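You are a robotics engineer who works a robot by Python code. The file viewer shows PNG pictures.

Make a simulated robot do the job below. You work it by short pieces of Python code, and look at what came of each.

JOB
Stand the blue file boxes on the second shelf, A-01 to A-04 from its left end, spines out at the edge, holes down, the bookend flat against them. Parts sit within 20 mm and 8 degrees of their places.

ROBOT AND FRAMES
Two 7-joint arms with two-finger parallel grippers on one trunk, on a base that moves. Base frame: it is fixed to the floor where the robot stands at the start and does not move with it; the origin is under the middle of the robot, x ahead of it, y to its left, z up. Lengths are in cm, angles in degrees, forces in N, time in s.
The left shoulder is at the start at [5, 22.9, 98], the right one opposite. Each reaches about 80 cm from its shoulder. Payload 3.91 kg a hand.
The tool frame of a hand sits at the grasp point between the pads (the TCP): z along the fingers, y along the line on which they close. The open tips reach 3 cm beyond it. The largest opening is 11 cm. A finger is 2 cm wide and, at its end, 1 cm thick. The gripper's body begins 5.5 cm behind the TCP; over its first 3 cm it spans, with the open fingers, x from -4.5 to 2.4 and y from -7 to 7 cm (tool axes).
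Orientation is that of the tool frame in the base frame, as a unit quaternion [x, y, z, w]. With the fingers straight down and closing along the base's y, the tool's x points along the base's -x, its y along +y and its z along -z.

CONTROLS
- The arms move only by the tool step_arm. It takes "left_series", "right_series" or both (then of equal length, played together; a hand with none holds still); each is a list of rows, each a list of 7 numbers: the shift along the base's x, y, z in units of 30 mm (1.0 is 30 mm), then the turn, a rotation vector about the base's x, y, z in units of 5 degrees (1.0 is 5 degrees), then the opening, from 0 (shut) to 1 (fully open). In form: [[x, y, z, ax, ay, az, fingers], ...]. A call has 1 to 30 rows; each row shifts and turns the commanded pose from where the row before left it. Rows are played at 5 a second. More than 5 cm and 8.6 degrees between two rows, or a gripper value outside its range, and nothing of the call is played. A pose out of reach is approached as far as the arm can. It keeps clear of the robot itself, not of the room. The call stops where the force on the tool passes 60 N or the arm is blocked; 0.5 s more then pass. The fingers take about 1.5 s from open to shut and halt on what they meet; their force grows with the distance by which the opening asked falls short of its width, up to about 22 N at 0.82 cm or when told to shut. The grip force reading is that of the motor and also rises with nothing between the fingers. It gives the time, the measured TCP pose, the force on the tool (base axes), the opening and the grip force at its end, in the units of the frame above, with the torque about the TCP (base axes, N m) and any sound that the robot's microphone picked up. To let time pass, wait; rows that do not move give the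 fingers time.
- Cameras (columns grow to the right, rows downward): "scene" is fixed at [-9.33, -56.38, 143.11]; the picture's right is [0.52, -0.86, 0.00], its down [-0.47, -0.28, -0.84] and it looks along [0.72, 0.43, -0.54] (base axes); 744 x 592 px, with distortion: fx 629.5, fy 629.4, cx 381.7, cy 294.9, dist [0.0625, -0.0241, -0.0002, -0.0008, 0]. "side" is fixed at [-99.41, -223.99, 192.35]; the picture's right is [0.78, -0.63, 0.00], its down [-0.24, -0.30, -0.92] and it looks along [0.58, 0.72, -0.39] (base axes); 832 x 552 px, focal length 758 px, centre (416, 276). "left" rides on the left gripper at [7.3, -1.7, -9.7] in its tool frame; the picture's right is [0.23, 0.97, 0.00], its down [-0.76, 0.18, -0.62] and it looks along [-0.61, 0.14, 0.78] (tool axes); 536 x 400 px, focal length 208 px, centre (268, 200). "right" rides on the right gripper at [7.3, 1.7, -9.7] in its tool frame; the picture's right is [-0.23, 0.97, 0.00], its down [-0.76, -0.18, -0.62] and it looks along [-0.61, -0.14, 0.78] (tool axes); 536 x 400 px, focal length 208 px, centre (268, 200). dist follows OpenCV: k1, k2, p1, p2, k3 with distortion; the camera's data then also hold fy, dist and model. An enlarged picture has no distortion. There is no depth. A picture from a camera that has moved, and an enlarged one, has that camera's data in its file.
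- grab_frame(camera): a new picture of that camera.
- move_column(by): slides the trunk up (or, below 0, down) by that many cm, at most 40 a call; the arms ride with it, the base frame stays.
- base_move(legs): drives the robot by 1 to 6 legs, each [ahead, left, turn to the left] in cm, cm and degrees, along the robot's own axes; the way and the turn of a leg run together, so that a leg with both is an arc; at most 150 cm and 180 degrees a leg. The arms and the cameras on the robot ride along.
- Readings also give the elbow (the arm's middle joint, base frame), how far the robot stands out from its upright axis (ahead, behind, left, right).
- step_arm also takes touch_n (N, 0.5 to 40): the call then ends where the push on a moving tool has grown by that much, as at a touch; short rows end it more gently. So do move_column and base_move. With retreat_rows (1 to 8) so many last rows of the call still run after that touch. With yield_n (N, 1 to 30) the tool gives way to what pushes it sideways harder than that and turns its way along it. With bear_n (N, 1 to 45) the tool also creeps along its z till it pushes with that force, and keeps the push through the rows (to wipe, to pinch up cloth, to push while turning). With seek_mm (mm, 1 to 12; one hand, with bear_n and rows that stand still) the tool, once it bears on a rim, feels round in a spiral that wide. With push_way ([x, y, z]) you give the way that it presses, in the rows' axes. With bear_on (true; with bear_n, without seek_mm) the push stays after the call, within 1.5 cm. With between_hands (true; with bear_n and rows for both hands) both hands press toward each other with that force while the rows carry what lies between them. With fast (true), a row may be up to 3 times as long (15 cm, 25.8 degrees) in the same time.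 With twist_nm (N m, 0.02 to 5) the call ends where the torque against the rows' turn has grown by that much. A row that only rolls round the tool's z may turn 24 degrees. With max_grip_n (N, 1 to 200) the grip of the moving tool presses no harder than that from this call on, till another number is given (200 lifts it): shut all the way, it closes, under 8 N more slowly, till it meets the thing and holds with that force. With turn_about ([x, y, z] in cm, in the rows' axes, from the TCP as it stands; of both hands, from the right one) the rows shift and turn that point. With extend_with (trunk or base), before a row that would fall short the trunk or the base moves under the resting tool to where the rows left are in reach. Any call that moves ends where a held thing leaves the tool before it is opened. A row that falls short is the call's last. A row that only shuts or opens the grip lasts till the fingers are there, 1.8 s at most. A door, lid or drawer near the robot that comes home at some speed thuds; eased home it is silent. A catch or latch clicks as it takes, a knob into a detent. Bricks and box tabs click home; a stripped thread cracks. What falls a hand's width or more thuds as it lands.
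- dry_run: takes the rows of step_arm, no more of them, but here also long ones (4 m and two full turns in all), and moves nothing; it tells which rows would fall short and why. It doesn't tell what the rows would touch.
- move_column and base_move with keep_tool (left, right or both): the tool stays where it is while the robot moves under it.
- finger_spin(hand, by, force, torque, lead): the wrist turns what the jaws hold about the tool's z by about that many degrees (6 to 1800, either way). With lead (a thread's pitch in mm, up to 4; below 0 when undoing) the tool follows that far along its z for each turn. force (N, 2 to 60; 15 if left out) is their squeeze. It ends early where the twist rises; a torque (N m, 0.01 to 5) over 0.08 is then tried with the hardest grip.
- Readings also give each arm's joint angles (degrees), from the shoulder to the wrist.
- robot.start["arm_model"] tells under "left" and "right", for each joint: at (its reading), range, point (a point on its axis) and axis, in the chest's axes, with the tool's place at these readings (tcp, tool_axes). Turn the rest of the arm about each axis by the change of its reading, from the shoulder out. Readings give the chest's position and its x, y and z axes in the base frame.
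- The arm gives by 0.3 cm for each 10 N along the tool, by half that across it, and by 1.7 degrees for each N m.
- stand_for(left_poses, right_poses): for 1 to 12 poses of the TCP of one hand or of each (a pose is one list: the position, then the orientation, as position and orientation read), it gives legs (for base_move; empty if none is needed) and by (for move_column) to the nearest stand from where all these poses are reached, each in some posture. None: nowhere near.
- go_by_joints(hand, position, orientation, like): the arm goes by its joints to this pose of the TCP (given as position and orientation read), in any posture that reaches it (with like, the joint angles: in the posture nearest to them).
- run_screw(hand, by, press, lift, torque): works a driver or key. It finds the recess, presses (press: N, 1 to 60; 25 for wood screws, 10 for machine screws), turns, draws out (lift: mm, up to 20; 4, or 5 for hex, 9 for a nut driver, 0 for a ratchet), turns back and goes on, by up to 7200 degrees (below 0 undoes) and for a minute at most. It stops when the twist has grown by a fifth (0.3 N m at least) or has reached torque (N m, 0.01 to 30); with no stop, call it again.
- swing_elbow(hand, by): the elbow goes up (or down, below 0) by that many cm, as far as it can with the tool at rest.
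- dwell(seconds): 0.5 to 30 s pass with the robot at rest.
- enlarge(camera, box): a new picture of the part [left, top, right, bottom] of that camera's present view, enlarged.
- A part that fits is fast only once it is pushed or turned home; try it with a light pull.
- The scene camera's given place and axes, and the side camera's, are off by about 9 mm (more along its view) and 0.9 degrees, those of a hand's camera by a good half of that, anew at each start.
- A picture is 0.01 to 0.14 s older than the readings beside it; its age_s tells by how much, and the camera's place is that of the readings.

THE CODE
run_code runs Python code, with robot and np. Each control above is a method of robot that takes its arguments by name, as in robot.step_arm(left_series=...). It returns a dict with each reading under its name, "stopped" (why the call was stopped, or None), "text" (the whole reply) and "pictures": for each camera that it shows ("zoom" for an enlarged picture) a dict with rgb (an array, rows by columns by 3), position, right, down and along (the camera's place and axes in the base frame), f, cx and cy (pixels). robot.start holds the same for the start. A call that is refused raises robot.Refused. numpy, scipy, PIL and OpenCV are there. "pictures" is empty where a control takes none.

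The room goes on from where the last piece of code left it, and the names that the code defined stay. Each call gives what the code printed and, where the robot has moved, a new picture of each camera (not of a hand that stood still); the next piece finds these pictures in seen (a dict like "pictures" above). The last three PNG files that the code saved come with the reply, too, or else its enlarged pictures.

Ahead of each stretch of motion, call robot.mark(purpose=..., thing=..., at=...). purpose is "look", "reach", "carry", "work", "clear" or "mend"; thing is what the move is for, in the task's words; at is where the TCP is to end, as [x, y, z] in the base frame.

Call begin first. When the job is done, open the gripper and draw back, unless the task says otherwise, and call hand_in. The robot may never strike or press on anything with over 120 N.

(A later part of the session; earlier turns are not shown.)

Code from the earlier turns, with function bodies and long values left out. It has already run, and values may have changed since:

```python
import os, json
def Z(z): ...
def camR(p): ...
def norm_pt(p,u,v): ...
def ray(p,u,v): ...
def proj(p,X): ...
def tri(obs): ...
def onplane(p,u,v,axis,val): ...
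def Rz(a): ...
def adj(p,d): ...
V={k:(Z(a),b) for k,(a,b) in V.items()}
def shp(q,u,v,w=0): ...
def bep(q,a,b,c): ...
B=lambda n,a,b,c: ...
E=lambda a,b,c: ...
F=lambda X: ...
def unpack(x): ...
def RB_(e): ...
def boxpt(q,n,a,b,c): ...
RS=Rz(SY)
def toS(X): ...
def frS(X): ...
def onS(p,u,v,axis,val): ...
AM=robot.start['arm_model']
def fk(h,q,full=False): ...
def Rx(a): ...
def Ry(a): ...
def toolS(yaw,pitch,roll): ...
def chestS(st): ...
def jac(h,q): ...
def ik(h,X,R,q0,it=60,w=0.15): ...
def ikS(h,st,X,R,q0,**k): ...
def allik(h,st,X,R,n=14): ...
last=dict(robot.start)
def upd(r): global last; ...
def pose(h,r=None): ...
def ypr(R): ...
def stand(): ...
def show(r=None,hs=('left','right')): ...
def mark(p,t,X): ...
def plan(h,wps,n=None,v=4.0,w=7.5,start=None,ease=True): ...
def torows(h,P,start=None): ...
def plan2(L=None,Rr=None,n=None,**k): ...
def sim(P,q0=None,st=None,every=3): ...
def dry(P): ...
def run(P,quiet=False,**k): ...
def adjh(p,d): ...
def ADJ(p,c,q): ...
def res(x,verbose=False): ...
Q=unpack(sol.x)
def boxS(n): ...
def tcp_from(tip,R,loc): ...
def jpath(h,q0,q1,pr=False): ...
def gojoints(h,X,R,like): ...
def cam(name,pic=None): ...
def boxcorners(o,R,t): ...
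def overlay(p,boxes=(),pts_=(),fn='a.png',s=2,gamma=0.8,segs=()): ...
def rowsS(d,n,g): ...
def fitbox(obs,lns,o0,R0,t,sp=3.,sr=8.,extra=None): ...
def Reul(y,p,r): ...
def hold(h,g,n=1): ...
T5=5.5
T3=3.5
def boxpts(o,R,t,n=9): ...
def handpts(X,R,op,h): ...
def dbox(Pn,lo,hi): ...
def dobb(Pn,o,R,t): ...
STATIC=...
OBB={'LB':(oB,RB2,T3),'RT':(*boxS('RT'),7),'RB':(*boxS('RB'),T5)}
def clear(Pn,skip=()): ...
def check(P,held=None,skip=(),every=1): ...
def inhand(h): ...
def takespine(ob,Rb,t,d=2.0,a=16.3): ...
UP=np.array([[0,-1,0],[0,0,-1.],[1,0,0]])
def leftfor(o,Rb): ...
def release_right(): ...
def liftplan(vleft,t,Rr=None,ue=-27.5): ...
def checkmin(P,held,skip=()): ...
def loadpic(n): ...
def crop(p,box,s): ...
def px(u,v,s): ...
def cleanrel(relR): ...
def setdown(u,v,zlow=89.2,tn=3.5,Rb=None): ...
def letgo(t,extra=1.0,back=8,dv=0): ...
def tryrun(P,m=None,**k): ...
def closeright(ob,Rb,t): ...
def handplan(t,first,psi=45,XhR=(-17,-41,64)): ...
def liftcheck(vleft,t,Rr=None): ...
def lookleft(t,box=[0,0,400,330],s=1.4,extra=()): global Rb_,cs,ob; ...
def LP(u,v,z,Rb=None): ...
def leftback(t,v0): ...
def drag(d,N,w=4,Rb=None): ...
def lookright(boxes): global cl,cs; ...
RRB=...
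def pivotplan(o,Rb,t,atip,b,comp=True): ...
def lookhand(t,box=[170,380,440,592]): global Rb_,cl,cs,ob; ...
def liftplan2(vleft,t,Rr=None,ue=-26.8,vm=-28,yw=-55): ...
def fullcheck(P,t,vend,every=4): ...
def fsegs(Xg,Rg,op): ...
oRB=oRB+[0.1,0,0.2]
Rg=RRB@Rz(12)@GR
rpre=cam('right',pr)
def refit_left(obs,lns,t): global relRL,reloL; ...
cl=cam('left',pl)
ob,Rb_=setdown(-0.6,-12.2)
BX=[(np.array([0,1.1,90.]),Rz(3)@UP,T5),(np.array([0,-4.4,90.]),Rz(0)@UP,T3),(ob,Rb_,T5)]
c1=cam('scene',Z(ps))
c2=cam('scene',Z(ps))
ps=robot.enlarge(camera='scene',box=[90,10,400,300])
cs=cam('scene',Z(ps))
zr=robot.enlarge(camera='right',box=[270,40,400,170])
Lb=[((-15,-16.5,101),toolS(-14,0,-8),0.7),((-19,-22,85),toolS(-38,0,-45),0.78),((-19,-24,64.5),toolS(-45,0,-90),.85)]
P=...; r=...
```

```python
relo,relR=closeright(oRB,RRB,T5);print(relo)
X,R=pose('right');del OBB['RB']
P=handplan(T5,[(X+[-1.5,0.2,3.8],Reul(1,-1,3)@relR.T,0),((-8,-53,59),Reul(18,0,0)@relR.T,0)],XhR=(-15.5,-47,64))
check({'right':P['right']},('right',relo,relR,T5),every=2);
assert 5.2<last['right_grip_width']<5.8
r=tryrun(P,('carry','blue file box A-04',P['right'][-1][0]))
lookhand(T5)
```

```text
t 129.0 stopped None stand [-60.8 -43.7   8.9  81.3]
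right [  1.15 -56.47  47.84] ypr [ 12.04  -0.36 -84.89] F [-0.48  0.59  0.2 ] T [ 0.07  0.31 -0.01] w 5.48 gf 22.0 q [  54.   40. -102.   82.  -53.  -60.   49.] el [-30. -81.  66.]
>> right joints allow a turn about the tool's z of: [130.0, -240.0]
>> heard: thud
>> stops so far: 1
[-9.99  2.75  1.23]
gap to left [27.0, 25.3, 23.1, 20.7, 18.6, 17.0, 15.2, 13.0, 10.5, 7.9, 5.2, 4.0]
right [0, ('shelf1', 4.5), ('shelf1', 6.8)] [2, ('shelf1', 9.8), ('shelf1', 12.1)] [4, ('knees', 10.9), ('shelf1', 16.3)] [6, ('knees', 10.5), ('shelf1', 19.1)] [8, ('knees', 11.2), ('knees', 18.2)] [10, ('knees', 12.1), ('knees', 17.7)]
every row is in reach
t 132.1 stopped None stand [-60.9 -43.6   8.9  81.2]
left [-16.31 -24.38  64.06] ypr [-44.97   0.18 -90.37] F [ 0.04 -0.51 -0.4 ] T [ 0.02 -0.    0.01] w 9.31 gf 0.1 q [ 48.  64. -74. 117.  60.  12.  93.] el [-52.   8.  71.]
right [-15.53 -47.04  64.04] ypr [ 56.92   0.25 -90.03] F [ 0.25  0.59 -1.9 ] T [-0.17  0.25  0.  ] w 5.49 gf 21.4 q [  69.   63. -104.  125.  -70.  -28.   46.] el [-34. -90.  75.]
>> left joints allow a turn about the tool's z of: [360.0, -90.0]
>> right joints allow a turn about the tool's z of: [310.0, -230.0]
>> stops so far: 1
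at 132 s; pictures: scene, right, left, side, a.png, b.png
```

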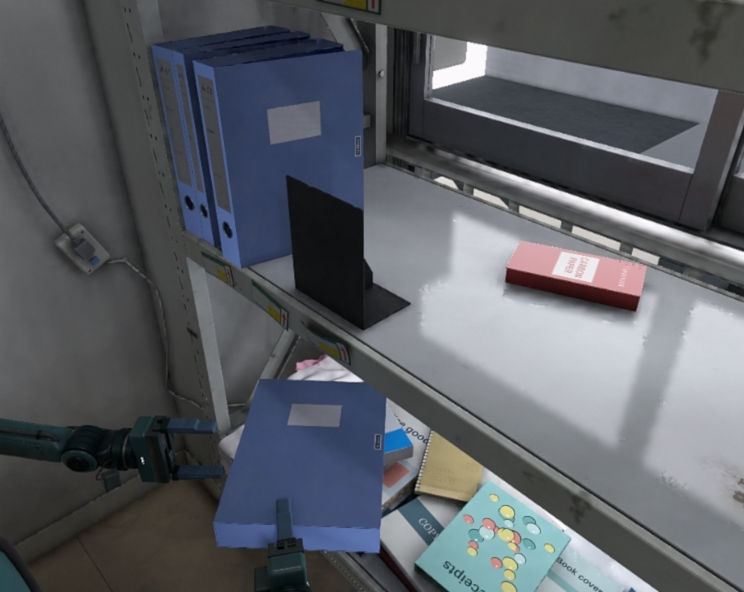

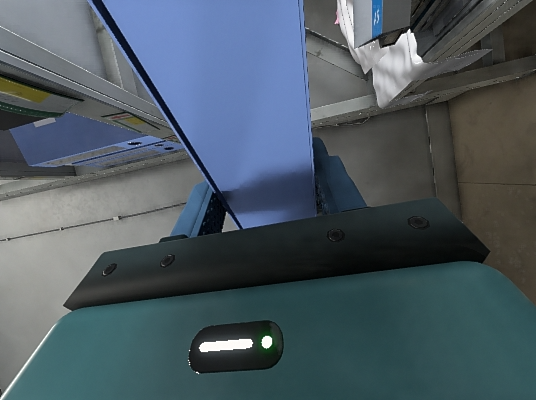

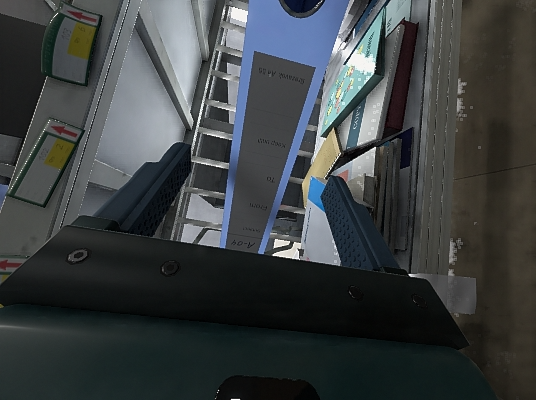

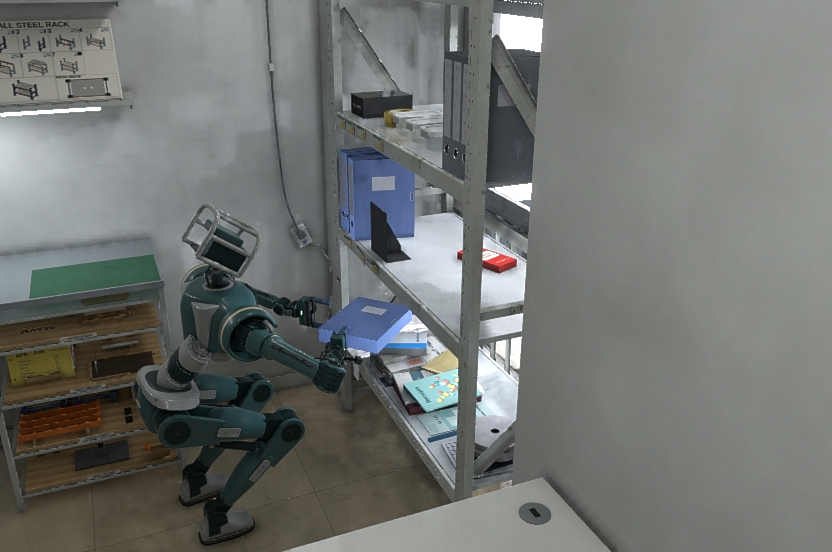

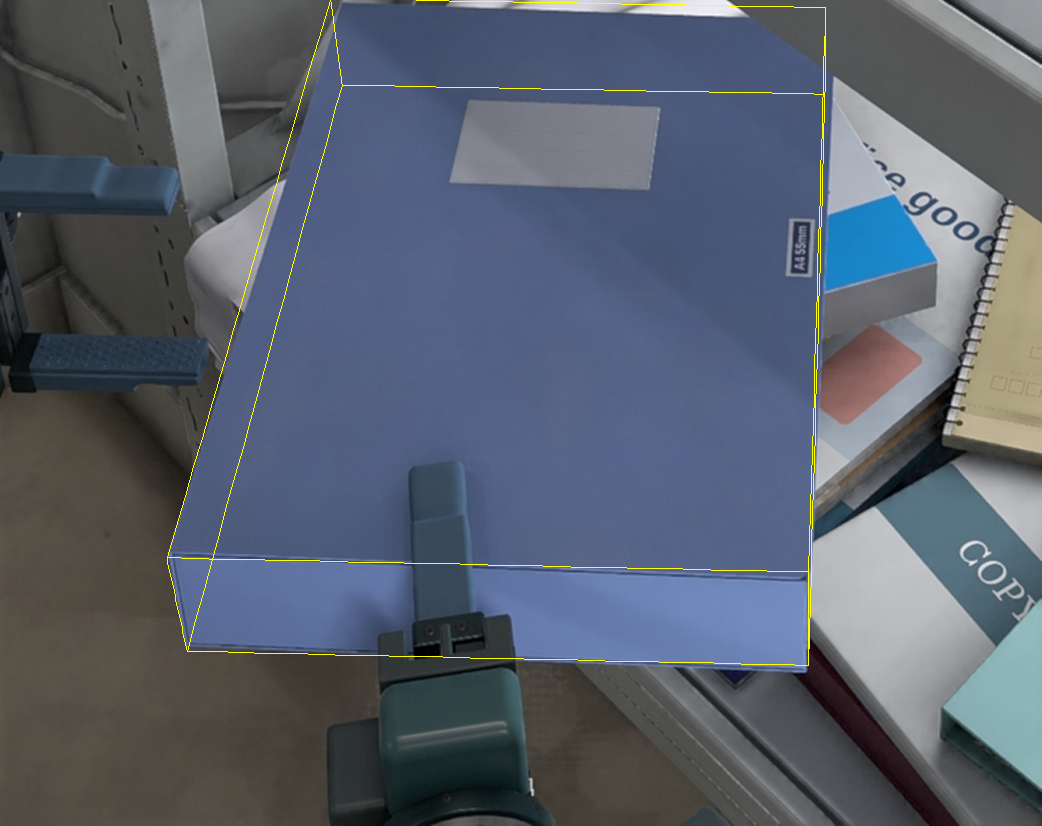

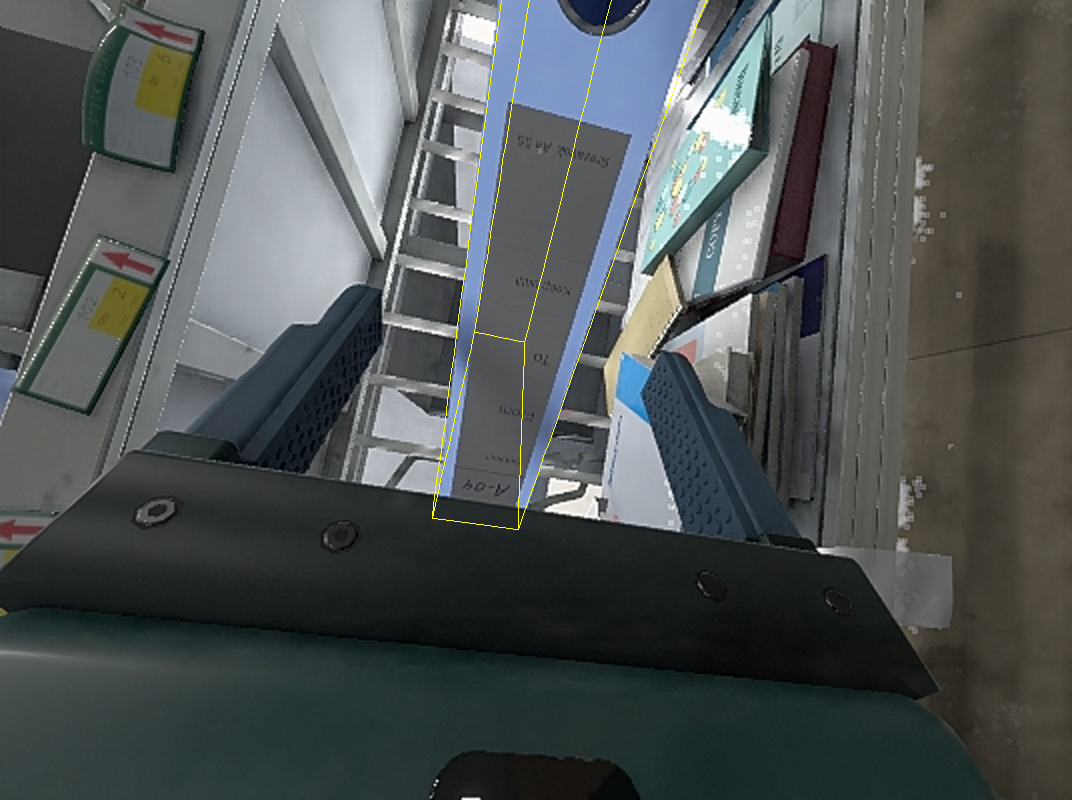

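```python
ob2,Rb2=fitbox([(cs,1.4,(169,552),(0,0,1)),(cs,1.4,(189,645),(0,0,0)),(cs,1.4,(807,672),(0,1,0)),(cs,1.4,(342,2),(1,0,1))],
 [(cs,1.4,(747,16),(1,0,1),(1,1,1)),(cl,2,(500,0),(0,0,1),(1,0,1)),(cl,2,(438,495),(0,0,1),(1,0,1)),(cl,2,(703,0),(0,0,0),(1,0,0)),(cl,2,(527,507),(0,0,0),(1,0,0))],ob,Rb_,T5,extra=inhand('right')(T5))
print((ob2-ob)@Rb_)
reloL,relRL=takespine(ob2,Rb2,T5);relRL=cleanrel(relRL);reloL[1]=T5/2;print(reloL)
assert 5.2<last['left_grip_width']<5.8
r=release_right()
fl=sorted(x[:-4] for x in os.listdir('pics') if x.endswith('left.png'))
for n in fl:
    p=loadpic(n);c=toS(p['position'])
    if c[2]>95: print(n,c)
```

```text
o [-23.15 -40.49  61.39] ypr [44.24  0.96  0.48] res [ 0.1 -0.3 -1.   0.9  0.6  0.1  0.2 -0.7  0.7  0.1  0.6  0.   0.3 -0.  -0.2  2.  -0. ]
[ 0.11 -0.01  0.11]
t 134.9 stopped None stand [-60.9 -43.6   8.9  81.2]
left [ -9.9  -30.56  63.89] ypr [-45.66   0.42 -90.98] F [0.4  0.42 1.2 ] T [0.08 0.03 0.09] w 5.48 gf 22.3 q [ 48.  46. -69. 105.  63.   3.  89.] el [-46.   3.  67.]
>> left joints allow a turn about the tool's z of: [360.0, -100.0]
>> stops so far: 1
[16.37  2.75 -2.13]
t 136.7 stopped None stand [-60.8 -43.8   8.9  81.5]
right [-19.18 -52.38  64.02] ypr [ 56.66  -0.21 -90.08] F [ 0.54 -0.06 -0.7 ] T [0.01 0.01 0.  ] w 8.78 gf 0.0 q [  66.   76. -106.  131.  -88.  -29.   59.] el [-39. -93.  77.]
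>> right joints allow a turn about the tool's z of: [110.0, -230.0]
>> stops so far: 1
079_left [-35.11  -6.47 102.06]
086_left [ -7.77  -5.77 100.09]
089_left [-7.63 -5.73 99.33]
092_left [-15.64  -5.72  99.13]
096_left [-15.64  -5.72  99.13]
123_left [-35.14 -11.37 102.17]
127_left [-14.6  -11.38  99.98]
130_left [-14.42  -8.31  99.95]
131_left [-14.42  -8.31  99.95]
139_left [ -7.68 -10.09  99.14]
142_left [-15.63 -10.46  99.17]
144_left [-15.63 -10.46  99.17]
145_left [-15.63 -10.46  99.17]
150_left [-15.63 -10.46  99.17]
153_left [-15.63 -10.46  99.17]
193_left [-34.39 -16.96 101.56]
197_left [ -7.67 -16.95  99.8 ]
198_left [ -7.67 -16.95  99.8 ]
205_left [ -6.8  -13.92  99.59]
209_left [ -8.24 -13.84  99.65]
215_left [ -8.51 -16.57  99.05]
219_left [-16.49 -17.    99.1 ]
at 137 s; pictures: scene, right, left, side
```

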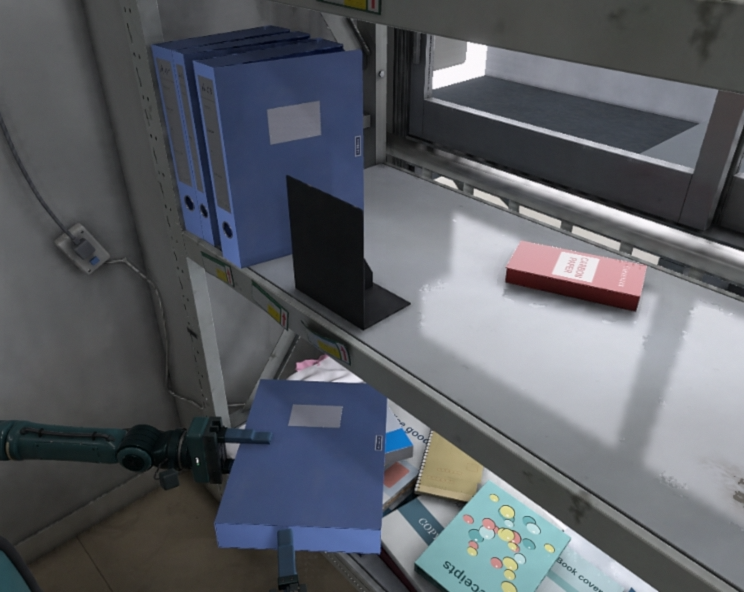

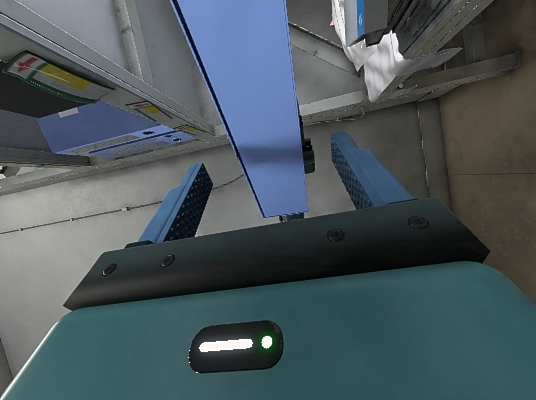

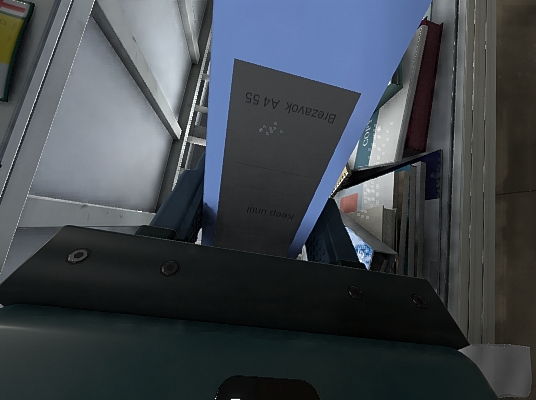

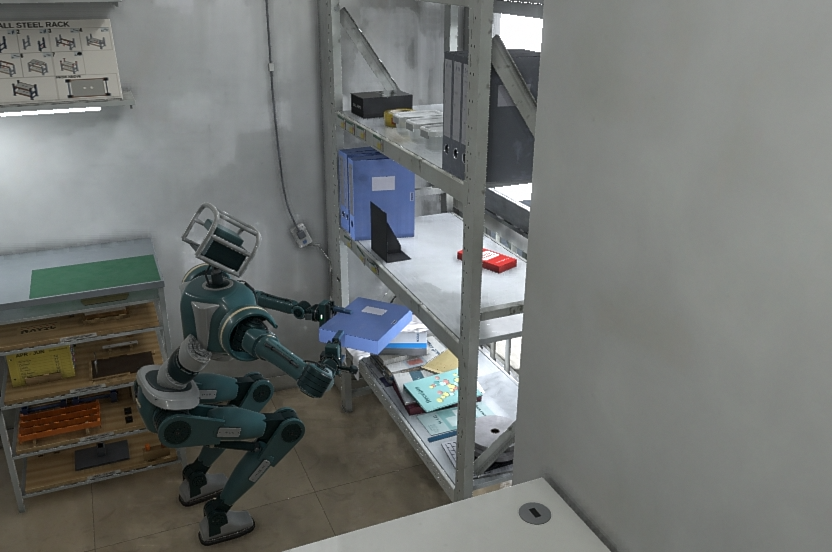

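```python
Cc={k:ADJ(p,c,Q) for k,(p,c) in V.items()}
l193=cam('left',loadpic('193_left'));l219=cam('left',loadpic('219_left'));l123=cam('left',loadpic('123_left'));l079=cam('left',loadpic('079_left'))
X_,e=tri([(l193,181,75),(l219,114,131),(l123,143,59),(Cc['z4'],312,110),(Cc['z5'],197,115)]);print('top left',toS(X_),e)
X_,e=tri([(l193,67,46),(Cc['z4'],501,196),(Cc['z5'],257,160)]);print('top right',toS(X_),e)
for phi in (15,25):
  for st in[(-42,-42,9,118),(-38,-42,9,118),(-38,-40,15,122),(-42,-38,20,120)]:
    print(phi,st)
    Rgb=toolS(0,90+phi,180)
    for q,el in allik('right',st,(7.5,-36.6,98.5),Rgb,n=8): print('   grasp',np.round(q),np.round(el))
```

```text
top left [  2.12 -28.61 108.89] [0.12, 0.12, 0.08, 0.16, 0.07]
top right [  2.48 -44.49 108.92] [0.27, 0.2, 0.08]
15 (-42, -42, 9, 118)
   grasp [ 94.  10. -99.  66. -70.  91.  63.] [ -2. -63. 120.]
15 (-38, -42, 9, 118)
   grasp [ 95.  14. -99.  78. -69.  88.  71.] [  1. -64. 120.]
   grasp [  85.   14.  -85.   78.   99.  -97. -106.] [  1. -65. 116.]
15 (-38, -40, 15, 122)
   grasp [ 90.  26. -99.  88. -75.  85.  75.] [  4. -65. 121.]
   grasp [  80.   27.  -85.   88.   96.  -93. -104.] [  3. -65. 117.]
15 (-42, -38, 20, 120)
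   grasp [ 91.  35. -97.  87. -75.  89.  70.] [  1. -64. 120.]
25 (-42, -42, 9, 118)
   grasp [  83.    6.  -80.   54.  100. -107. -120.] [ -3. -60. 114.]
   grasp [ 91.   6. -98.  54. -64.  98.  57.] [ -3. -60. 118.]
25 (-38, -42, 9, 118)
   grasp [ 92.  11. -98.  69. -62.  94.  65.] [  2. -63. 119.]
   grasp [  83.   11.  -82.   69.  104. -103. -111.] [  1. -63. 114.]
25 (-38, -40, 15, 122)
   grasp [ 88.  24. -99.  79. -66.  89.  68.] [  4. -64. 121.]
25 (-42, -38, 20, 120)
   grasp [ 90.  33. -97.  78. -66.  93.  64.] [  1. -63. 120.]
at 137 s; pictures: none, as the robot has not moved
```

```python
STATIC['bookend']=([2.1,-44.5,90],[12,-28.6,109])
Rr=[((-18,-61,63),toolS(48,12,-90),0.7),((-15,-66,64),toolS(20,55,-100),0.45)]
def liftplan3(vleft,t,Rr=None,ue=-26.6):
    Xe,Re=leftfor(np.array([ue,vleft,92.3]),UP)
    W=[((-19,-25,64.5),toolS(-47,0,-58),0),((-24.5,-26,71),toolS(-55,0,-14),0),((-23.5,-28,86),toolS(-55,0,0),0),((-24.5,-28,101),toolS(-45,0,0),0),((-25.5,-25.5,108),toolS(-18,0,0),0),(Xe,Re,0)]
    return plan2(L=W,Rr=Rr,v=4.2,w=7.5)
P=liftplan3(-20.4,T5,Rr=Rr);fullcheck(P,T5,-20.0,every=3)
check({'right':P['right']},every=4);sim({'right':P['right']},every=6);d=dry(P)
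```

```text
box ('tags', 2.2) hand ('head', 5.7)
[2.9, 3.9, 4.6, 5.2, 6.5, 7.9, 9.3, 10.7, 12.0, 13.0, 13.3, 13.2]
left 2 [-15.67 -26.4   64.07] [ 45.  60. -71. 115.  55.   9.  80.] err 0.00 el [-51.   7.  70.] wr [-29. -13.  64.]
left 5 [-20.31 -25.04  64.91] [ 39.  68. -67. 123.  45.  12.  66.] err 0.00 el [-55.   9.  71.] wr [-33. -11.  65.]
left 8 [-23.62 -25.5   67.78] [ 39.  73. -65. 130.  35.  12.  57.] err 0.00 el [-57.  10.  74.] wr [-35. -10.  68.]
left 11 [-24.34 -26.46  73.64] [ 55.  77. -70. 135.  22.   8.  62.] err 0.00 el [-56.  10.  77.] wr [-35. -11.  74.]
left 14 [-23.51 -28.    87.1 ] [ 123.   73. -113.  136.   15.    2.   88.] err 0.00 el [-55.  10.  87.] wr [-35. -13.  87.]
left 17 [-24.38 -28.    99.88] [ 170.   59. -141.  131.   31.    1.  102.] err 2.65 el [-59.   6.  98.] wr [-37. -14.  98.]
left 18 [-24.69 -27.88 102.59] [ 170.   54. -146.  132.   42.   -2.  100.] err 11.11 el [-58.   5. 100.] wr [-36. -15.  96.]
left 19 [-25.05 -27.29 105.01] [ 170.   55. -142.  134.   73.  -14.   75.] err 14.90 el [-58.   5. 100.] wr [-37. -16.  97.]
left 20 [-25.36 -26.43 106.92] [ 167.   59. -114.  127.   76.  -35.   66.] err 0.00 el [-59.   6.  98.] wr [-42. -18. 107.]
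left 23 [-24.82 -23.68 108.64] [152.  53. -91. 126.  66. -69.  74.] err 0.00 el [-54.   4.  99.] wr [-44. -22. 109.]
left 26 [-17.85 -23.05 108.35] [135.  47. -84. 117.  54. -72.  71.] err 0.00 el [-47.   3.  98.] wr [-37. -23. 108.]
left 29 [ -4.55 -22.85 107.7 ] [120.  35. -81.  94.  42. -61.  63.] err 0.00 el [-40.  -1.  95.] wr [-24. -23. 108.]
left 31 [  2.1  -22.75 107.37] [114.  27. -78.  78.  40. -53.  57.] err 0.00 el [-36.  -4.  94.] wr [-17. -23. 107.]
rows 25
left hand would fall short: row 18, 19, 20, 21, 22, 23, 24, 25, 26, 27 (row 18: joint 1 at its end (1 is at the shoulder); short by 0.8 cm and 1.0 degrees; another posture of the arm reaches the last pose; with extend_with the robot looks for a place from which the rows are in reach)
right [0, ('knees', 12.0)] [4, ('knees', 12.5)] [8, ('knees', 14.3)] [12, ('knees', 16.1)] [16, ('knees', 17.8)] [20, ('shelf2', 17.2)] [24, ('shelf2', 15.6)]
right 5 [-18.06 -60.8   63.01] [ 54.  91. -90. 133. -85. -17.  62.] err 0.00 el [-46. -96.  81.] wr [-30. -75.  67.]
right 11 [-16.98 -63.57  63.03] [ 30.  96. -58. 136.   1. -13. -13.] err 0.00 el [-47. -96.  83.] wr [-30. -75.  71.]
right 17 [-15.97 -65.32  63.26] [ 16.  94. -32. 137.  48. -33. -49.] err 0.00 el [-46. -96.  83.] wr [-28. -73.  76.]
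right 23 [-15.07 -66.    63.92] [ 28.  77. -28. 135.  59. -69. -59.] err 0.00 el [-43. -94.  75.] wr [-25. -70.  79.]
right 24 [-15. -66.  64.] [ 30.  76. -29. 134.  60. -72. -59.] err 0.00 el [-42. -94.  75.] wr [-25. -70.  80.]
left hand would fall short: row 19, 20, 21, 22, 23, 24, 25 (row 19: joint 1, 7 at its end (1 is at the shoulder); short by 2.7 cm and 6.0 degrees; another posture of the arm reaches the last pose; with extend_with the robot looks for a place from which the rows are in reach)
at 137 s; pictures: scene, side
```

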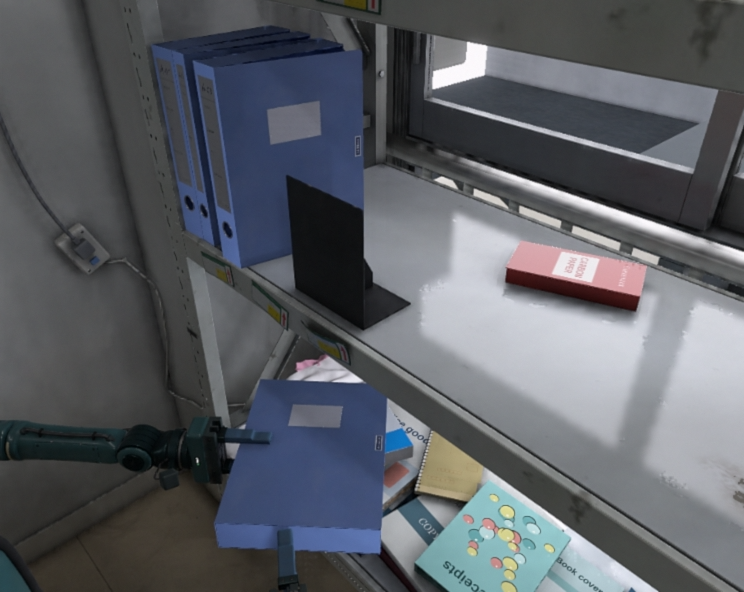

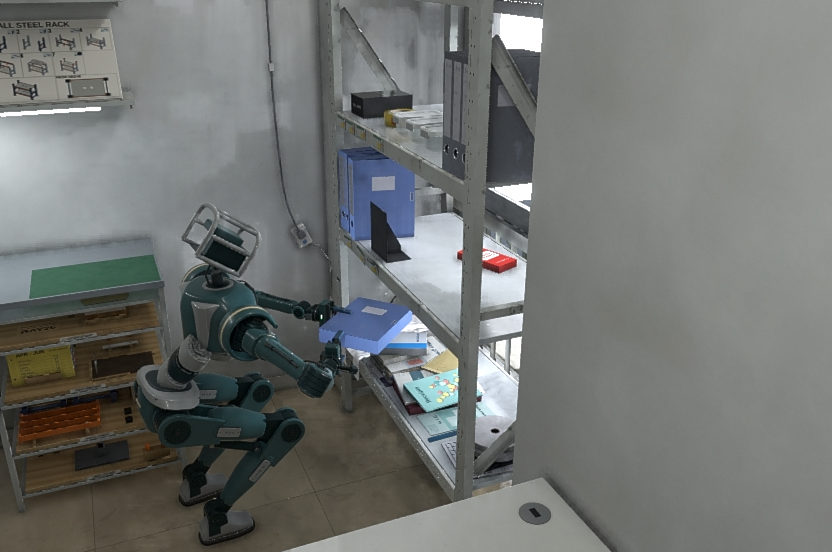

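```python
X,R=pose('left');mark('carry','blue file box A-04',LP(-26.6,-20.4,92.3)[0])
r=upd(robot.swing_elbow(hand='left',by=-7));show(r,('left',))
P=liftplan3(-20.4,T5,Rr=Rr);fullcheck(P,T5,-20.0,every=3);d=dry(P)
```

```text
t 137.6 stopped None stand [-60.8 -43.8   8.9  81.5]
left [ -9.89 -30.55  63.84] ypr [-45.67   0.77 -91.06] F [-0.26 -0.18 -0.3 ] T [ 0.16  0.17 -0.01] w 5.48 gf 21.9 q [ 47.  46. -68. 105.  51.   2.  99.] el [-45.   3.  66.]
>> left hand out of reach, approached as far as the arm can: row 1
>> stops so far: 1
box ('tags', 2.2) hand ('head', 5.7)
[2.9, 3.9, 4.6, 5.2, 6.5, 7.9, 9.3, 10.7, 12.0, 13.0, 13.3, 13.2]
left 2 [-15.65 -26.41  64.07] [ 42.  59. -67. 115.  46.   7.  88.] err 0.00 el [-51.   7.  69.] wr [-29. -13.  64.]
left 5 [-20.3  -25.04  64.9 ] [ 35.  67. -62. 123.  38.  11.  73.] err 0.00 el [-55.   8.  71.] wr [-33. -11.  65.]
left 8 [-23.62 -25.49  67.77] [ 34.  73. -60. 130.  29.  12.  63.] err 0.00 el [-57.   9.  73.] wr [-35. -10.  68.]
left 11 [-24.34 -26.46  73.62] [ 52.  76. -67. 135.  17.   8.  67.] err 0.00 el [-57.  10.  76.] wr [-35. -11.  74.]
left 14 [-23.51 -28.    87.08] [ 123.   73. -112.  136.   11.    2.   92.] err 0.00 el [-55.  10.  87.] wr [-35. -13.  87.]
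left 17 [-24.38 -28.    99.87] [ 170.   59. -141.  131.   27.    1.  106.] err 2.58 el [-59.   6.  98.] wr [-37. -14.  98.]
left 18 [-24.69 -27.88 102.59] [ 170.   54. -146.  132.   38.   -2.  104.] err 11.39 el [-58.   4. 100.] wr [-36. -15.  96.]
left 19 [-25.05 -27.3  105.01] [ 170.   51. -147.  135.   64.  -10.   86.] err 18.18 el [-58.   4. 101.] wr [-36. -16.  95.]
left 20 [-25.36 -26.43 106.91] [ 170.   58. -117.  127.   76.  -33.   67.] err 0.02 el [-59.   5.  99.] wr [-42. -18. 107.]
left 23 [-24.82 -23.68 108.64] [154.  53. -93. 126.  66. -68.  75.] err 0.00 el [-54.   4. 100.] wr [-44. -22. 109.]
left 26 [-17.85 -23.05 108.35] [136.  47. -84. 117.  54. -72.  72.] err 0.00 el [-47.   3.  98.] wr [-37. -23. 108.]
left 29 [ -4.55 -22.85 107.7 ] [121.  35. -81.  94.  42. -60.  64.] err 0.00 el [-40.  -1.  95.] wr [-24. -23. 108.]
left 31 [  2.1  -22.75 107.37] [115.  28. -79.  78.  40. -53.  57.] err 0.00 el [-36.  -4.  94.] wr [-17. -23. 107.]
rows 25
left hand would fall short: row 18, 19, 20, 21, 22, 23, 24, 25, 26, 27 (row 18: joint 1 at its end (1 is at the shoulder); short by 0.8 cm and 1.0 degrees; another posture of the arm reaches the last pose; with extend_with the robot looks for a place from which the rows are in reach)
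left hand would fall short: row 19, 20, 21, 22, 23, 24, 25 (row 19: joint 1, 7 at its end (1 is at the shoulder); short by 2.7 cm and 6.0 degrees; another posture of the arm reaches the last pose; with extend_with the robot looks for a place from which the rows are in reach)
at 138 s; pictures: scene, side
```

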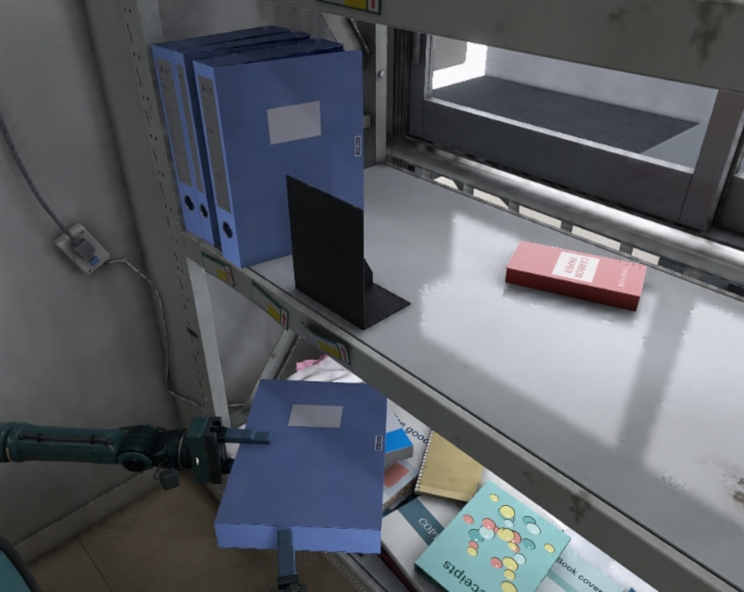

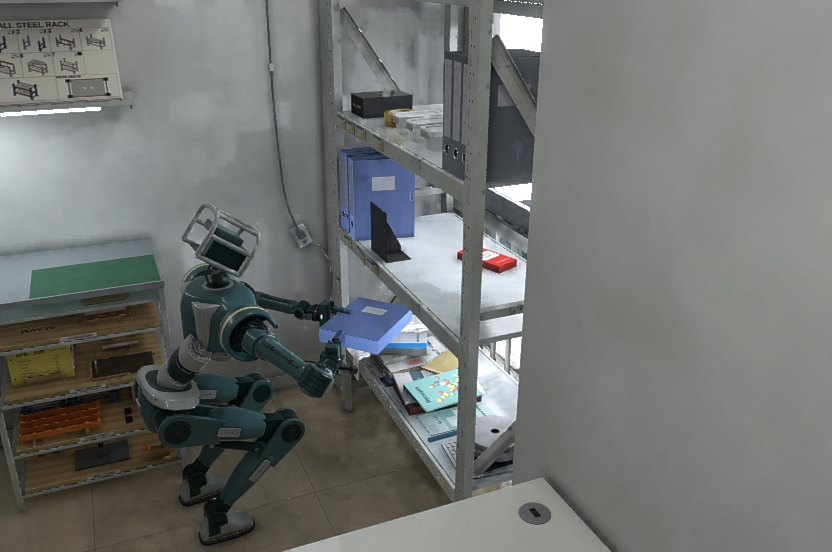

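```python
def simq(p,h='left',q0=None,st=None):
    q=np.array(q0 if q0 is not None else last[h+'_joint angles'],float);Qs=[];E=[]
    for x,r_,g in p:
        q,e,J=ikS(h,st or stand(),x,r_,q,it=8,w=0.03);Qs.append(q);E.append(e)
    Qs=np.array(Qs);rg=np.array(AM[h]['range']);return Qs,max(E),np.minimum(Qs-rg[:,0],rg[:,1]-Qs).min(0)
def lp4(p1,y1,p2,y2,v2,p3,y3,Rr=None,vleft=-20.4):
    Xe,Re=leftfor(np.array([-26.6,vleft,92.3]),UP)
    W=[((-19,-25,64.5),toolS(y1,p1,-58),0),((-24.5,v2+1,72),toolS(y2,p2,-14),0),((-24.5,v2,86),toolS(y3,p3,0),0),((-25.3,v2,101),toolS(y3*0.7,0,0),0),(Xe+[-0.4,-1,-0.6],toolS(-12,0,0),0),(Xe,Re,0)]
    return plan2(L=W,Rr=Rr,v=4.2,w=7.5)
import itertools
out=[]
for p1,y1,p2,y2,v2,p3,y3 in itertools.product((0,10),(-47,-36),(0,12),(-52,-40),(-26,),(0,8),(-50,-38)):
    P=lp4(p1,y1,p2,y2,v2,p3,y3);Qs,e,m=simq(P['left'])
    c=min(clear(boxpts(x+r_@reloL,r_@relRL,T5,5))[1] for x,r_,g in P['left'])
    out.append((round(e,2),round(m.min()),c,(p1,y1,p2,y2,v2,p3,y3),np.round(Qs[-1]),round(np.abs(np.diff(Qs,axis=0)).max())))
out=[o_ for o_ in out if o_[0]<0.3];out.sort(key=lambda a:a[4][0])
for o_ in out[:20]: print(o_)
```

```text
(np.float64(0.0), 0, 1.3, (0, -36, 12, -40, -26, 8, -50), array([120.,  45., -55., 125.,  55., -92.,  64.]), 22)
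(np.float64(0.0), 1, 1.2, (0, -47, 0, -40, -26, 8, -50), array([121.,  46., -56., 125.,  55., -91.,  65.]), 32)
(np.float64(0.0), 0, 1.3, (0, -47, 12, -40, -26, 8, -50), array([121.,  45., -56., 125.,  55., -92.,  64.]), 22)
(np.float64(0.0), 0, 1.3, (0, -36, 12, -40, -26, 0, -50), array([121.,  46., -56., 125.,  55., -91.,  65.]), 26)
(np.float64(0.0), 0, 0.9, (0, -47, 12, -40, -26, 0, -50), array([122.,  46., -57., 125.,  55., -91.,  65.]), 21)
(np.float64(0.0), 0, 1.3, (10, -36, 12, -40, -26, 8, -50), array([122.,  46., -57., 125.,  55., -91.,  65.]), 23)
(np.float64(0.0), 1, 1.2, (0, -47, 0, -40, -26, 0, -50), array([123.,  46., -58., 125.,  56., -90.,  65.]), 34)
(np.float64(0.0), 0, 1.3, (10, -36, 12, -40, -26, 0, -50), array([123.,  46., -59., 125.,  56., -90.,  66.]), 26)
(np.float64(0.0), 1, 0.7, (0, -36, 0, -40, -26, 8, -50), array([126.,  48., -62., 125.,  57., -88.,  67.]), 38)
(np.float64(0.08), 0, 0.9, (10, -47, 12, -40, -26, 8, -50), array([126.,  47., -62., 125.,  57., -88.,  67.]), 25)
(np.float64(0.07), 0, 1.2, (10, -47, 12, -40, -26, 0, -50), array([127.,  48., -63., 125.,  57., -87.,  67.]), 29)
(np.float64(0.0), 1, 0.7, (10, -47, 0, -40, -26, 8, -50), array([129.,  49., -66., 125.,  58., -86.,  68.]), 40)
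(np.float64(0.0), 1, 0.7, (0, -36, 0, -40, -26, 0, -50), array([131.,  49., -68., 125.,  59., -85.,  69.]), 39)
(np.float64(0.0), 1, 0.6, (10, -36, 0, -40, -26, 8, -50), array([131.,  49., -68., 125.,  59., -85.,  69.]), 41)
(np.float64(0.02), 1, 0.7, (10, -47, 0, -40, -26, 0, -50), array([136.,  50., -73., 125.,  60., -82.,  71.]), 44)
(np.float64(0.05), 1, 0.6, (10, -36, 0, -40, -26, 0, -50), array([139.,  51., -77., 125.,  61., -80.,  72.]), 46)
(np.float64(0.0), 4, 1.2, (10, -36, 12, -52, -26, 0, -50), array([ 164.,   50., -105.,  125.,   67.,  -66.,   79.]), 33)
at 138 s; pictures: none, as the robot has not moved
```

```python
print(T5)
print(pose('left'),pose('right'))
print(stand())
```

```text
5.5
(array([ -9.89, -30.55,  63.84]), array([[-0.72, -0.02,  0.7 ],
       [-0.7 , -0.  , -0.72],
       [ 0.02, -1.  , -0.01]])) (array([-19.09, -52.36,  63.87]), array([[ 0.84,  0.  ,  0.55],
       [-0.55,  0.  ,  0.84],
       [ 0.  , -1.  ,  0.  ]]))
(np.float64(-60.79114430261637), np.float64(-43.77121663930867), np.float64(8.901352488231064), np.float64(81.46))
at 138 s; pictures: none, as the robot has not moved
```

```python
print(STATIC)
print({k:(np.round(v[0],1),v[2]) for k,v in OBB.items()})
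print(AM['left']['range'])
print(reloL,relRL)
P=lp4(0,-36,12,-40,-26,8,-50)
Qs,e,m=simq(P['left']);print(len(Qs),e,m);print(np.round(Qs))
```

```text
{'shelf2': ([-1.2, -112, 84.7], [50, 0, 90.2]), 'tags': ([-2.6, -45, 85], [0, -4, 90]), 'shelf3': ([-1.2, -112, 132], [50, 0, 137]), 'post': ([-1.1, 1.0, 0], [2.0, 7.0, 200]), 'bar': ([0, 2.8, 98.3], [47, 5.3, 101]), 'shelf1': ([-1.2, -112, 34], [50, 0, 38.6]), 'bookend': ([2.1, -44.5, 90], [12, -28.6, 109])}
{'A1': (array([ 0. ,  1.1, 90. ]), 5.5), 'A2': (array([ 0. , -4.4, 90. ]), 3.5), 'A3': (array([ -0.6, -12.2,  90.1]), 5.5)}
[[-66.0, 170.0], [-23.0, 147.0], [-147.0, 147.0], [2.0, 144.0], [-164.0, 164.0], [-115.0, 115.0], [-172.0, 172.0]]
[16.37  2.75 -2.13] [[-1. -0. -0.]
 [ 0.  0. -1.]
 [ 0. -1.  0.]]
24 8.066133269321721e-08 [49.55 68.14 83.3   0.06 70.57 22.97 75.72]
[[ 43.  48. -64. 108.  50.   0.  96.]
 [ 34.  50. -55. 114.  45.  -3.  91.]
 [ 25.  52. -47. 118.  40.  -5.  87.]
 [ 17.  53. -40. 123.  34.  -6.  84.]
 [ 10.  52. -33. 126.  28.  -8.  80.]
 [  8.  55. -33. 129.  25.  -8.  77.]
 [  9.  59. -33. 132.  23. -10.  75.]
 [ 10.  63. -34. 135.  22. -11.  73.]
 [ 13.  67. -35. 138.  22. -13.  70.]
 [ 18.  71. -37. 141.  23. -16.  67.]
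 [ 28.  75. -42. 143.  28. -18.  62.]
 [ 38.  77. -47. 144.  37. -19.  53.]
 [ 51.  79. -53. 143.  54. -18.  40.]
 [ 64.  78. -55. 142.  76. -20.  23.]
 [ 72.  76. -53. 138.  93. -25.   8.]
 [ 79.  74. -50. 138.  85. -30.  24.]
 [ 85.  70. -47. 137.  80. -37.  35.]
 [ 92.  66. -45. 135.  76. -45.  42.]
 [ 98.  61. -45. 134.  71. -53.  49.]
 [105.  56. -46. 131.  68. -64.  54.]
 [111.  52. -48. 128.  65. -73.  57.]
 [115.  49. -50. 126.  61. -81.  60.]
 [119.  46. -54. 126.  57. -89.  63.]
 [120.  45. -55. 125.  55. -92.  64.]]
at 138 s; pictures: none, as the robot has not moved
```

```python
import time
rng=np.random.default_rng(1)
RrW=[((-18,-61,63),toolS(48,12,-90),0.7),((-15,-66,64),toolS(20,55,-100),0.45)]
def lp5(a,Rr=None,vleft=-20.4):
    Xe,Re=leftfor(np.array([-26.6,vleft,92.3]),UP)
    W=[((a[0],a[1],64.5),toolS(a[2],a[3],-58),0),((a[4],a[5],72),toolS(a[6],a[7],-14),0),((a[8],a[9],86),toolS(a[10],a[11],0),0),((a[12],a[13],101),toolS(a[14],0,0),0),(Xe+[-0.2,-1,-0.6],toolS(-12,0,0),0),(Xe,Re,0)]
    return plan2(L=W,Rr=Rr,v=4.2,w=7.5)
def score(a):
    P=lp5(a);p=P['left']
    Qs,e,m=simq(p)
    cb=min(clear(boxpts(x+r@reloL,r@relRL,T5,n=5))[1] for x,r,g in p[2:])
    ch=min(clear(handpts(x,r,T5,'left'))[1] for x,r,g in p[2:])
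    s=min(m.min(),5)*1.0+min(cb,2.6)*4+min(ch,3)-e*10-0.25*len(p)-0.01*np.abs(np.diff(Qs,axis=0)).sum()/2
    return s,m.min(),cb,ch,len(p),np.round(Qs[-1])
a0=np.array([-18,-25,-42,0,-22,-25,-45,10,-21.5,-26,-52,5,-23,-26,-38.])
best=(score(a0),a0);print(best)
t0=time.time();sg=np.array([1,1,3,3,1,1,3,3,1,1,3,3,1,1,3.]);res=[best]
while time.time()-t0<40:
    a=best[1]+rng.normal(size=15)*sg*(rng.random(15)<0.5)
    s=score(a);res.append((s,a))
    if s[0]>best[0][0]: best=(s,a)
print(len(res),best)
P=lp5(best[1],RrW);fullcheck(P,T5,-20.0)
```

```text
((np.float64(-5.609139886454998), np.float64(7.736456080938694), -0.3, 6.8, 24, array([151.,  52., -91., 125.,  64., -73.,  75.])), array([-18. , -25. , -42. ,   0. , -22. , -25. , -45. ,  10. , -21.5, -26. , -52. ,   5. , -23. , -26. , -38. ]))
313 ((np.float64(5.336714410334308), np.float64(5.22871006029041), 1.7, 4.2, 25, array([151.,  52., -91., 125.,  64., -73.,  75.])), array([-14.24, -18.16, -44.31,   1.2 , -23.7 , -26.36, -57.09,  -3.42, -21.93, -28.19, -48.08,   1.39, -29.31, -26.81, -44.62]))
box ('tags', 1.7) hand ('head', 4.2)
[4.4, 8.2, 11.0, 13.6, 15.5, 15.6, 14.9, 14.0, 13.2, 12.6, 12.0, 12.1]
left 3 [-13.16 -18.88  64.28] [ 60.  66. -85. 107.  39.  20.  96.] err 0.00 el [-51.   9.  74.] wr [-27.  -6.  65.]
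left 7 [-19.86 -21.68  66.91] [ 48.  73. -74. 120.  34.  20.  69.] err 0.00 el [-56.  10.  75.] wr [-32.  -7.  66.]
left 11 [-23.38 -27.05  74.78] [ 54.  74. -68. 134.  25.   7.  60.] err 0.00 el [-55.  10.  76.] wr [-34. -12.  74.]
left 15 [-24.28 -27.91  92.27] [124.  73. -99. 138.  66. -14.  48.] err 0.00 el [-55.  10.  87.] wr [-37. -14.  93.]
left 19 [-28.14 -26.02 104.19] [132.  69. -76. 133.  81. -42.  52.] err 0.00 el [-55.   9.  90.] wr [-44. -16. 104.]
left 23 [-24.52 -23.46 108.59] [133.  51. -70. 126.  61. -79.  68.] err 0.00 el [-48.   5.  96.] wr [-43. -22. 109.]
left 27 [-13.42 -22.98 108.13] [121.  42. -72. 111.  46. -74.  64.] err 0.00 el [-42.   2.  94.] wr [-32. -23. 108.]
left 31 [  2.1  -22.75 107.37] [110.  26. -71.  78.  37. -56.  53.] err 0.00 el [-35.  -4.  92.] wr [-17. -23. 107.]
rows 25
every row is in reach
at 138 s; pictures: scene, side
```

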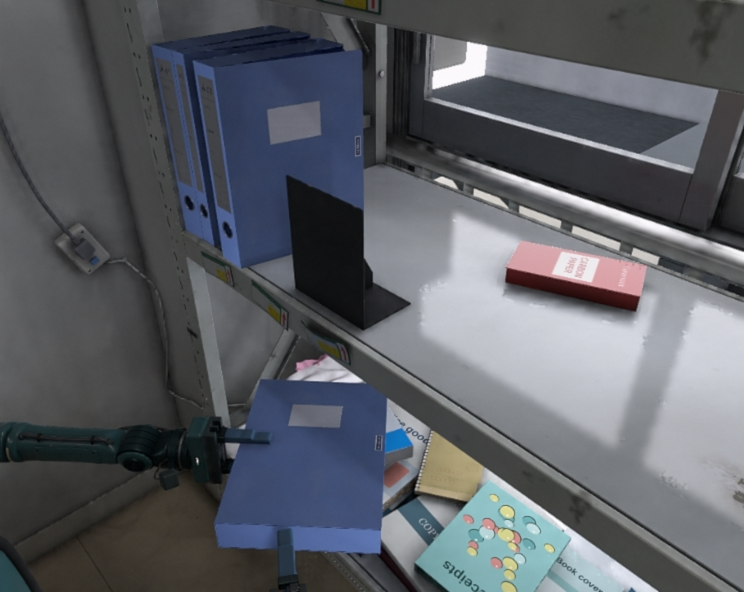

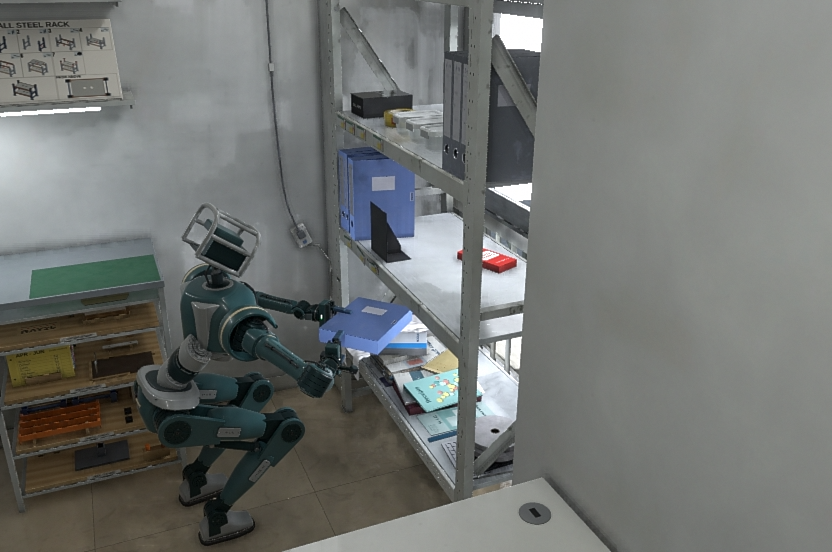

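```python
def lp5(a,Rr=None,vleft=-20.4):
    Xe,Re=leftfor(np.array([-26.6,vleft,92.6]),UP)
    W=[((a[0],a[1],64.5),toolS(a[2],a[3],-58),0),((a[4],a[5],72),toolS(a[6],a[7],-14),0),((a[8],a[9],86),toolS(a[10],a[11],0),0),((a[12],a[13],101),toolS(a[14],0,0),0),(Xe+[-0.4,-1.2,-0.2],toolS(-16,0,0),0),(Xe,Re,0)]
    return plan2(L=W,Rr=Rr,v=4.2,w=7.5)
def score(a):
    P=lp5(a);p=P['left']
    Qs,e,m=simq(p)
    cb=min(clear(boxpts(x+r@reloL,r@relRL,T5,n=5))[1] for x,r,g in p[2:])
    ch=min(clear(handpts(x,r,T5,'left'))[1] for x,r,g in p[2:])
    Xs=np.array([x for x,r,g in p]);ln=np.linalg.norm(np.diff(Xs,axis=0),axis=1).sum()
    s=min(m.min(),4)*1.0+min(cb,2.3)*4+min(ch,3)-e*10-0.25*len(p)-0.01*np.abs(np.diff(Qs,axis=0)).sum()/2-0.3*ln
    return round(s,2),round(m.min(),1),cb,ch,len(p),round(ln),np.round(Qs[-1])
a0=np.array([-18,-26,-47,0,-23.7,-26.4,-55,0,-23,-28,-52,2,-25.5,-27,-44.])
best=(score(a0),a0);print(best)
t0=time.time();res=[best]
while time.time()-t0<45:
    a=best[1]+0.6*rng.normal(size=15)*sg*(rng.random(15)<0.4)
    s=score(a);res.append((s,a))
    if s[0]>best[0][0]: best=(s,a)
print(len(res),best)
P=lp5(best[1],RrW);fullcheck(P,T5,-20.0)
print([clear(boxpts(x+r@reloL,r@relRL,T5)) for x,r,g in P['left']])
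dry(P);
```

```text
((np.float64(-268.09), np.float64(0.0), 2.1, 6.2, 25, 57, array([ 169.,   49., -110.,  125.,   68.,  -63.,   80.])), array([-18. , -26. , -47. ,   0. , -23.7, -26.4, -55. ,   0. , -23. , -28. , -52. ,   2. , -25.5, -27. , -44. ]))
354 ((np.float64(-8.81), np.float64(4.2), 2.3, 5.0, 24, 55, array([154.,  51., -94., 125.,  65., -71.,  76.])), array([-16.54, -30.57, -50.49,  -2.07, -20.66, -31.03, -60.02,   8.12, -21.56, -32.61, -50.1 ,   4.78, -25.9 , -27.83, -30.74]))
box ('tags', 2.3) hand ('head', 5.0)
[2.5, 2.7, 2.8, 2.6, 2.4, 2.9, 4.1, 5.8, 7.4, 8.3, 8.6, 9.1]
left 3 [-15.32 -30.56  64.24] [ 41.  52. -66. 114.  42.   5.  82.] err 0.00 el [-49.   5.  66.] wr [-28. -16.  64.]
left 7 [-18.8  -30.67  66.48] [ 54.  59. -77. 121.  30.   7.  73.] err 0.00 el [-49.   7.  71.] wr [-30. -15.  67.]
left 11 [-20.79 -31.12  72.94] [  88.   64. -100.  129.   20.    2.   74.] err 0.00 el [-48.   9.  81.] wr [-31. -15.  76.]
left 15 [-22.32 -32.22  89.4 ] [114.  62. -94. 138.  40. -22.  71.] err 0.00 el [-49.   8.  88.] wr [-36. -19.  91.]
left 19 [-25.6  -26.35 104.81] [130.  62. -74. 132.  69. -53.  63.] err 0.00 el [-51.   8.  92.] wr [-43. -18. 105.]
left 23 [-24.5  -23.15 108.97] [133.  49. -69. 125.  59. -84.  69.] err 0.00 el [-48.   4.  97.] wr [-43. -23. 109.]
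left 27 [ -8.98 -22.92 108.04] [117.  38. -72. 103.  42. -69.  61.] err 0.00 el [-40.   1.  94.] wr [-28. -23. 108.]
left 30 [  2.1  -22.75 107.37] [110.  26. -71.  78.  37. -56.  53.] err 0.00 el [-35.  -4.  92.] wr [-17. -23. 107.]
rows 24
every row is in reach
[('knees', 16.5), ('knees', 14.2), ('knees', 12.3), ('knees', 10.6), ('knees', 9.2), ('shelf2', 7.8), ('shelf2', 6.4), ('shelf2', 5.0), ('shelf2', 3.9), ('shelf2', 4.1), ('tags', 2.9), ('shelf2', 2.4), ('shelf2', 2.7), ('shelf2', 3.5), ('tags', 3.9), ('tags', 2.8), ('tags', 3.2), ('tags', 3.6), ('tags', 3.5), ('tags', 2.3), ('tags', 2.3), ('tags', 2.5), ('tags', 2.6), ('tags', 2.6)]
every row is in reach
at 138 s; pictures: scene, side
```

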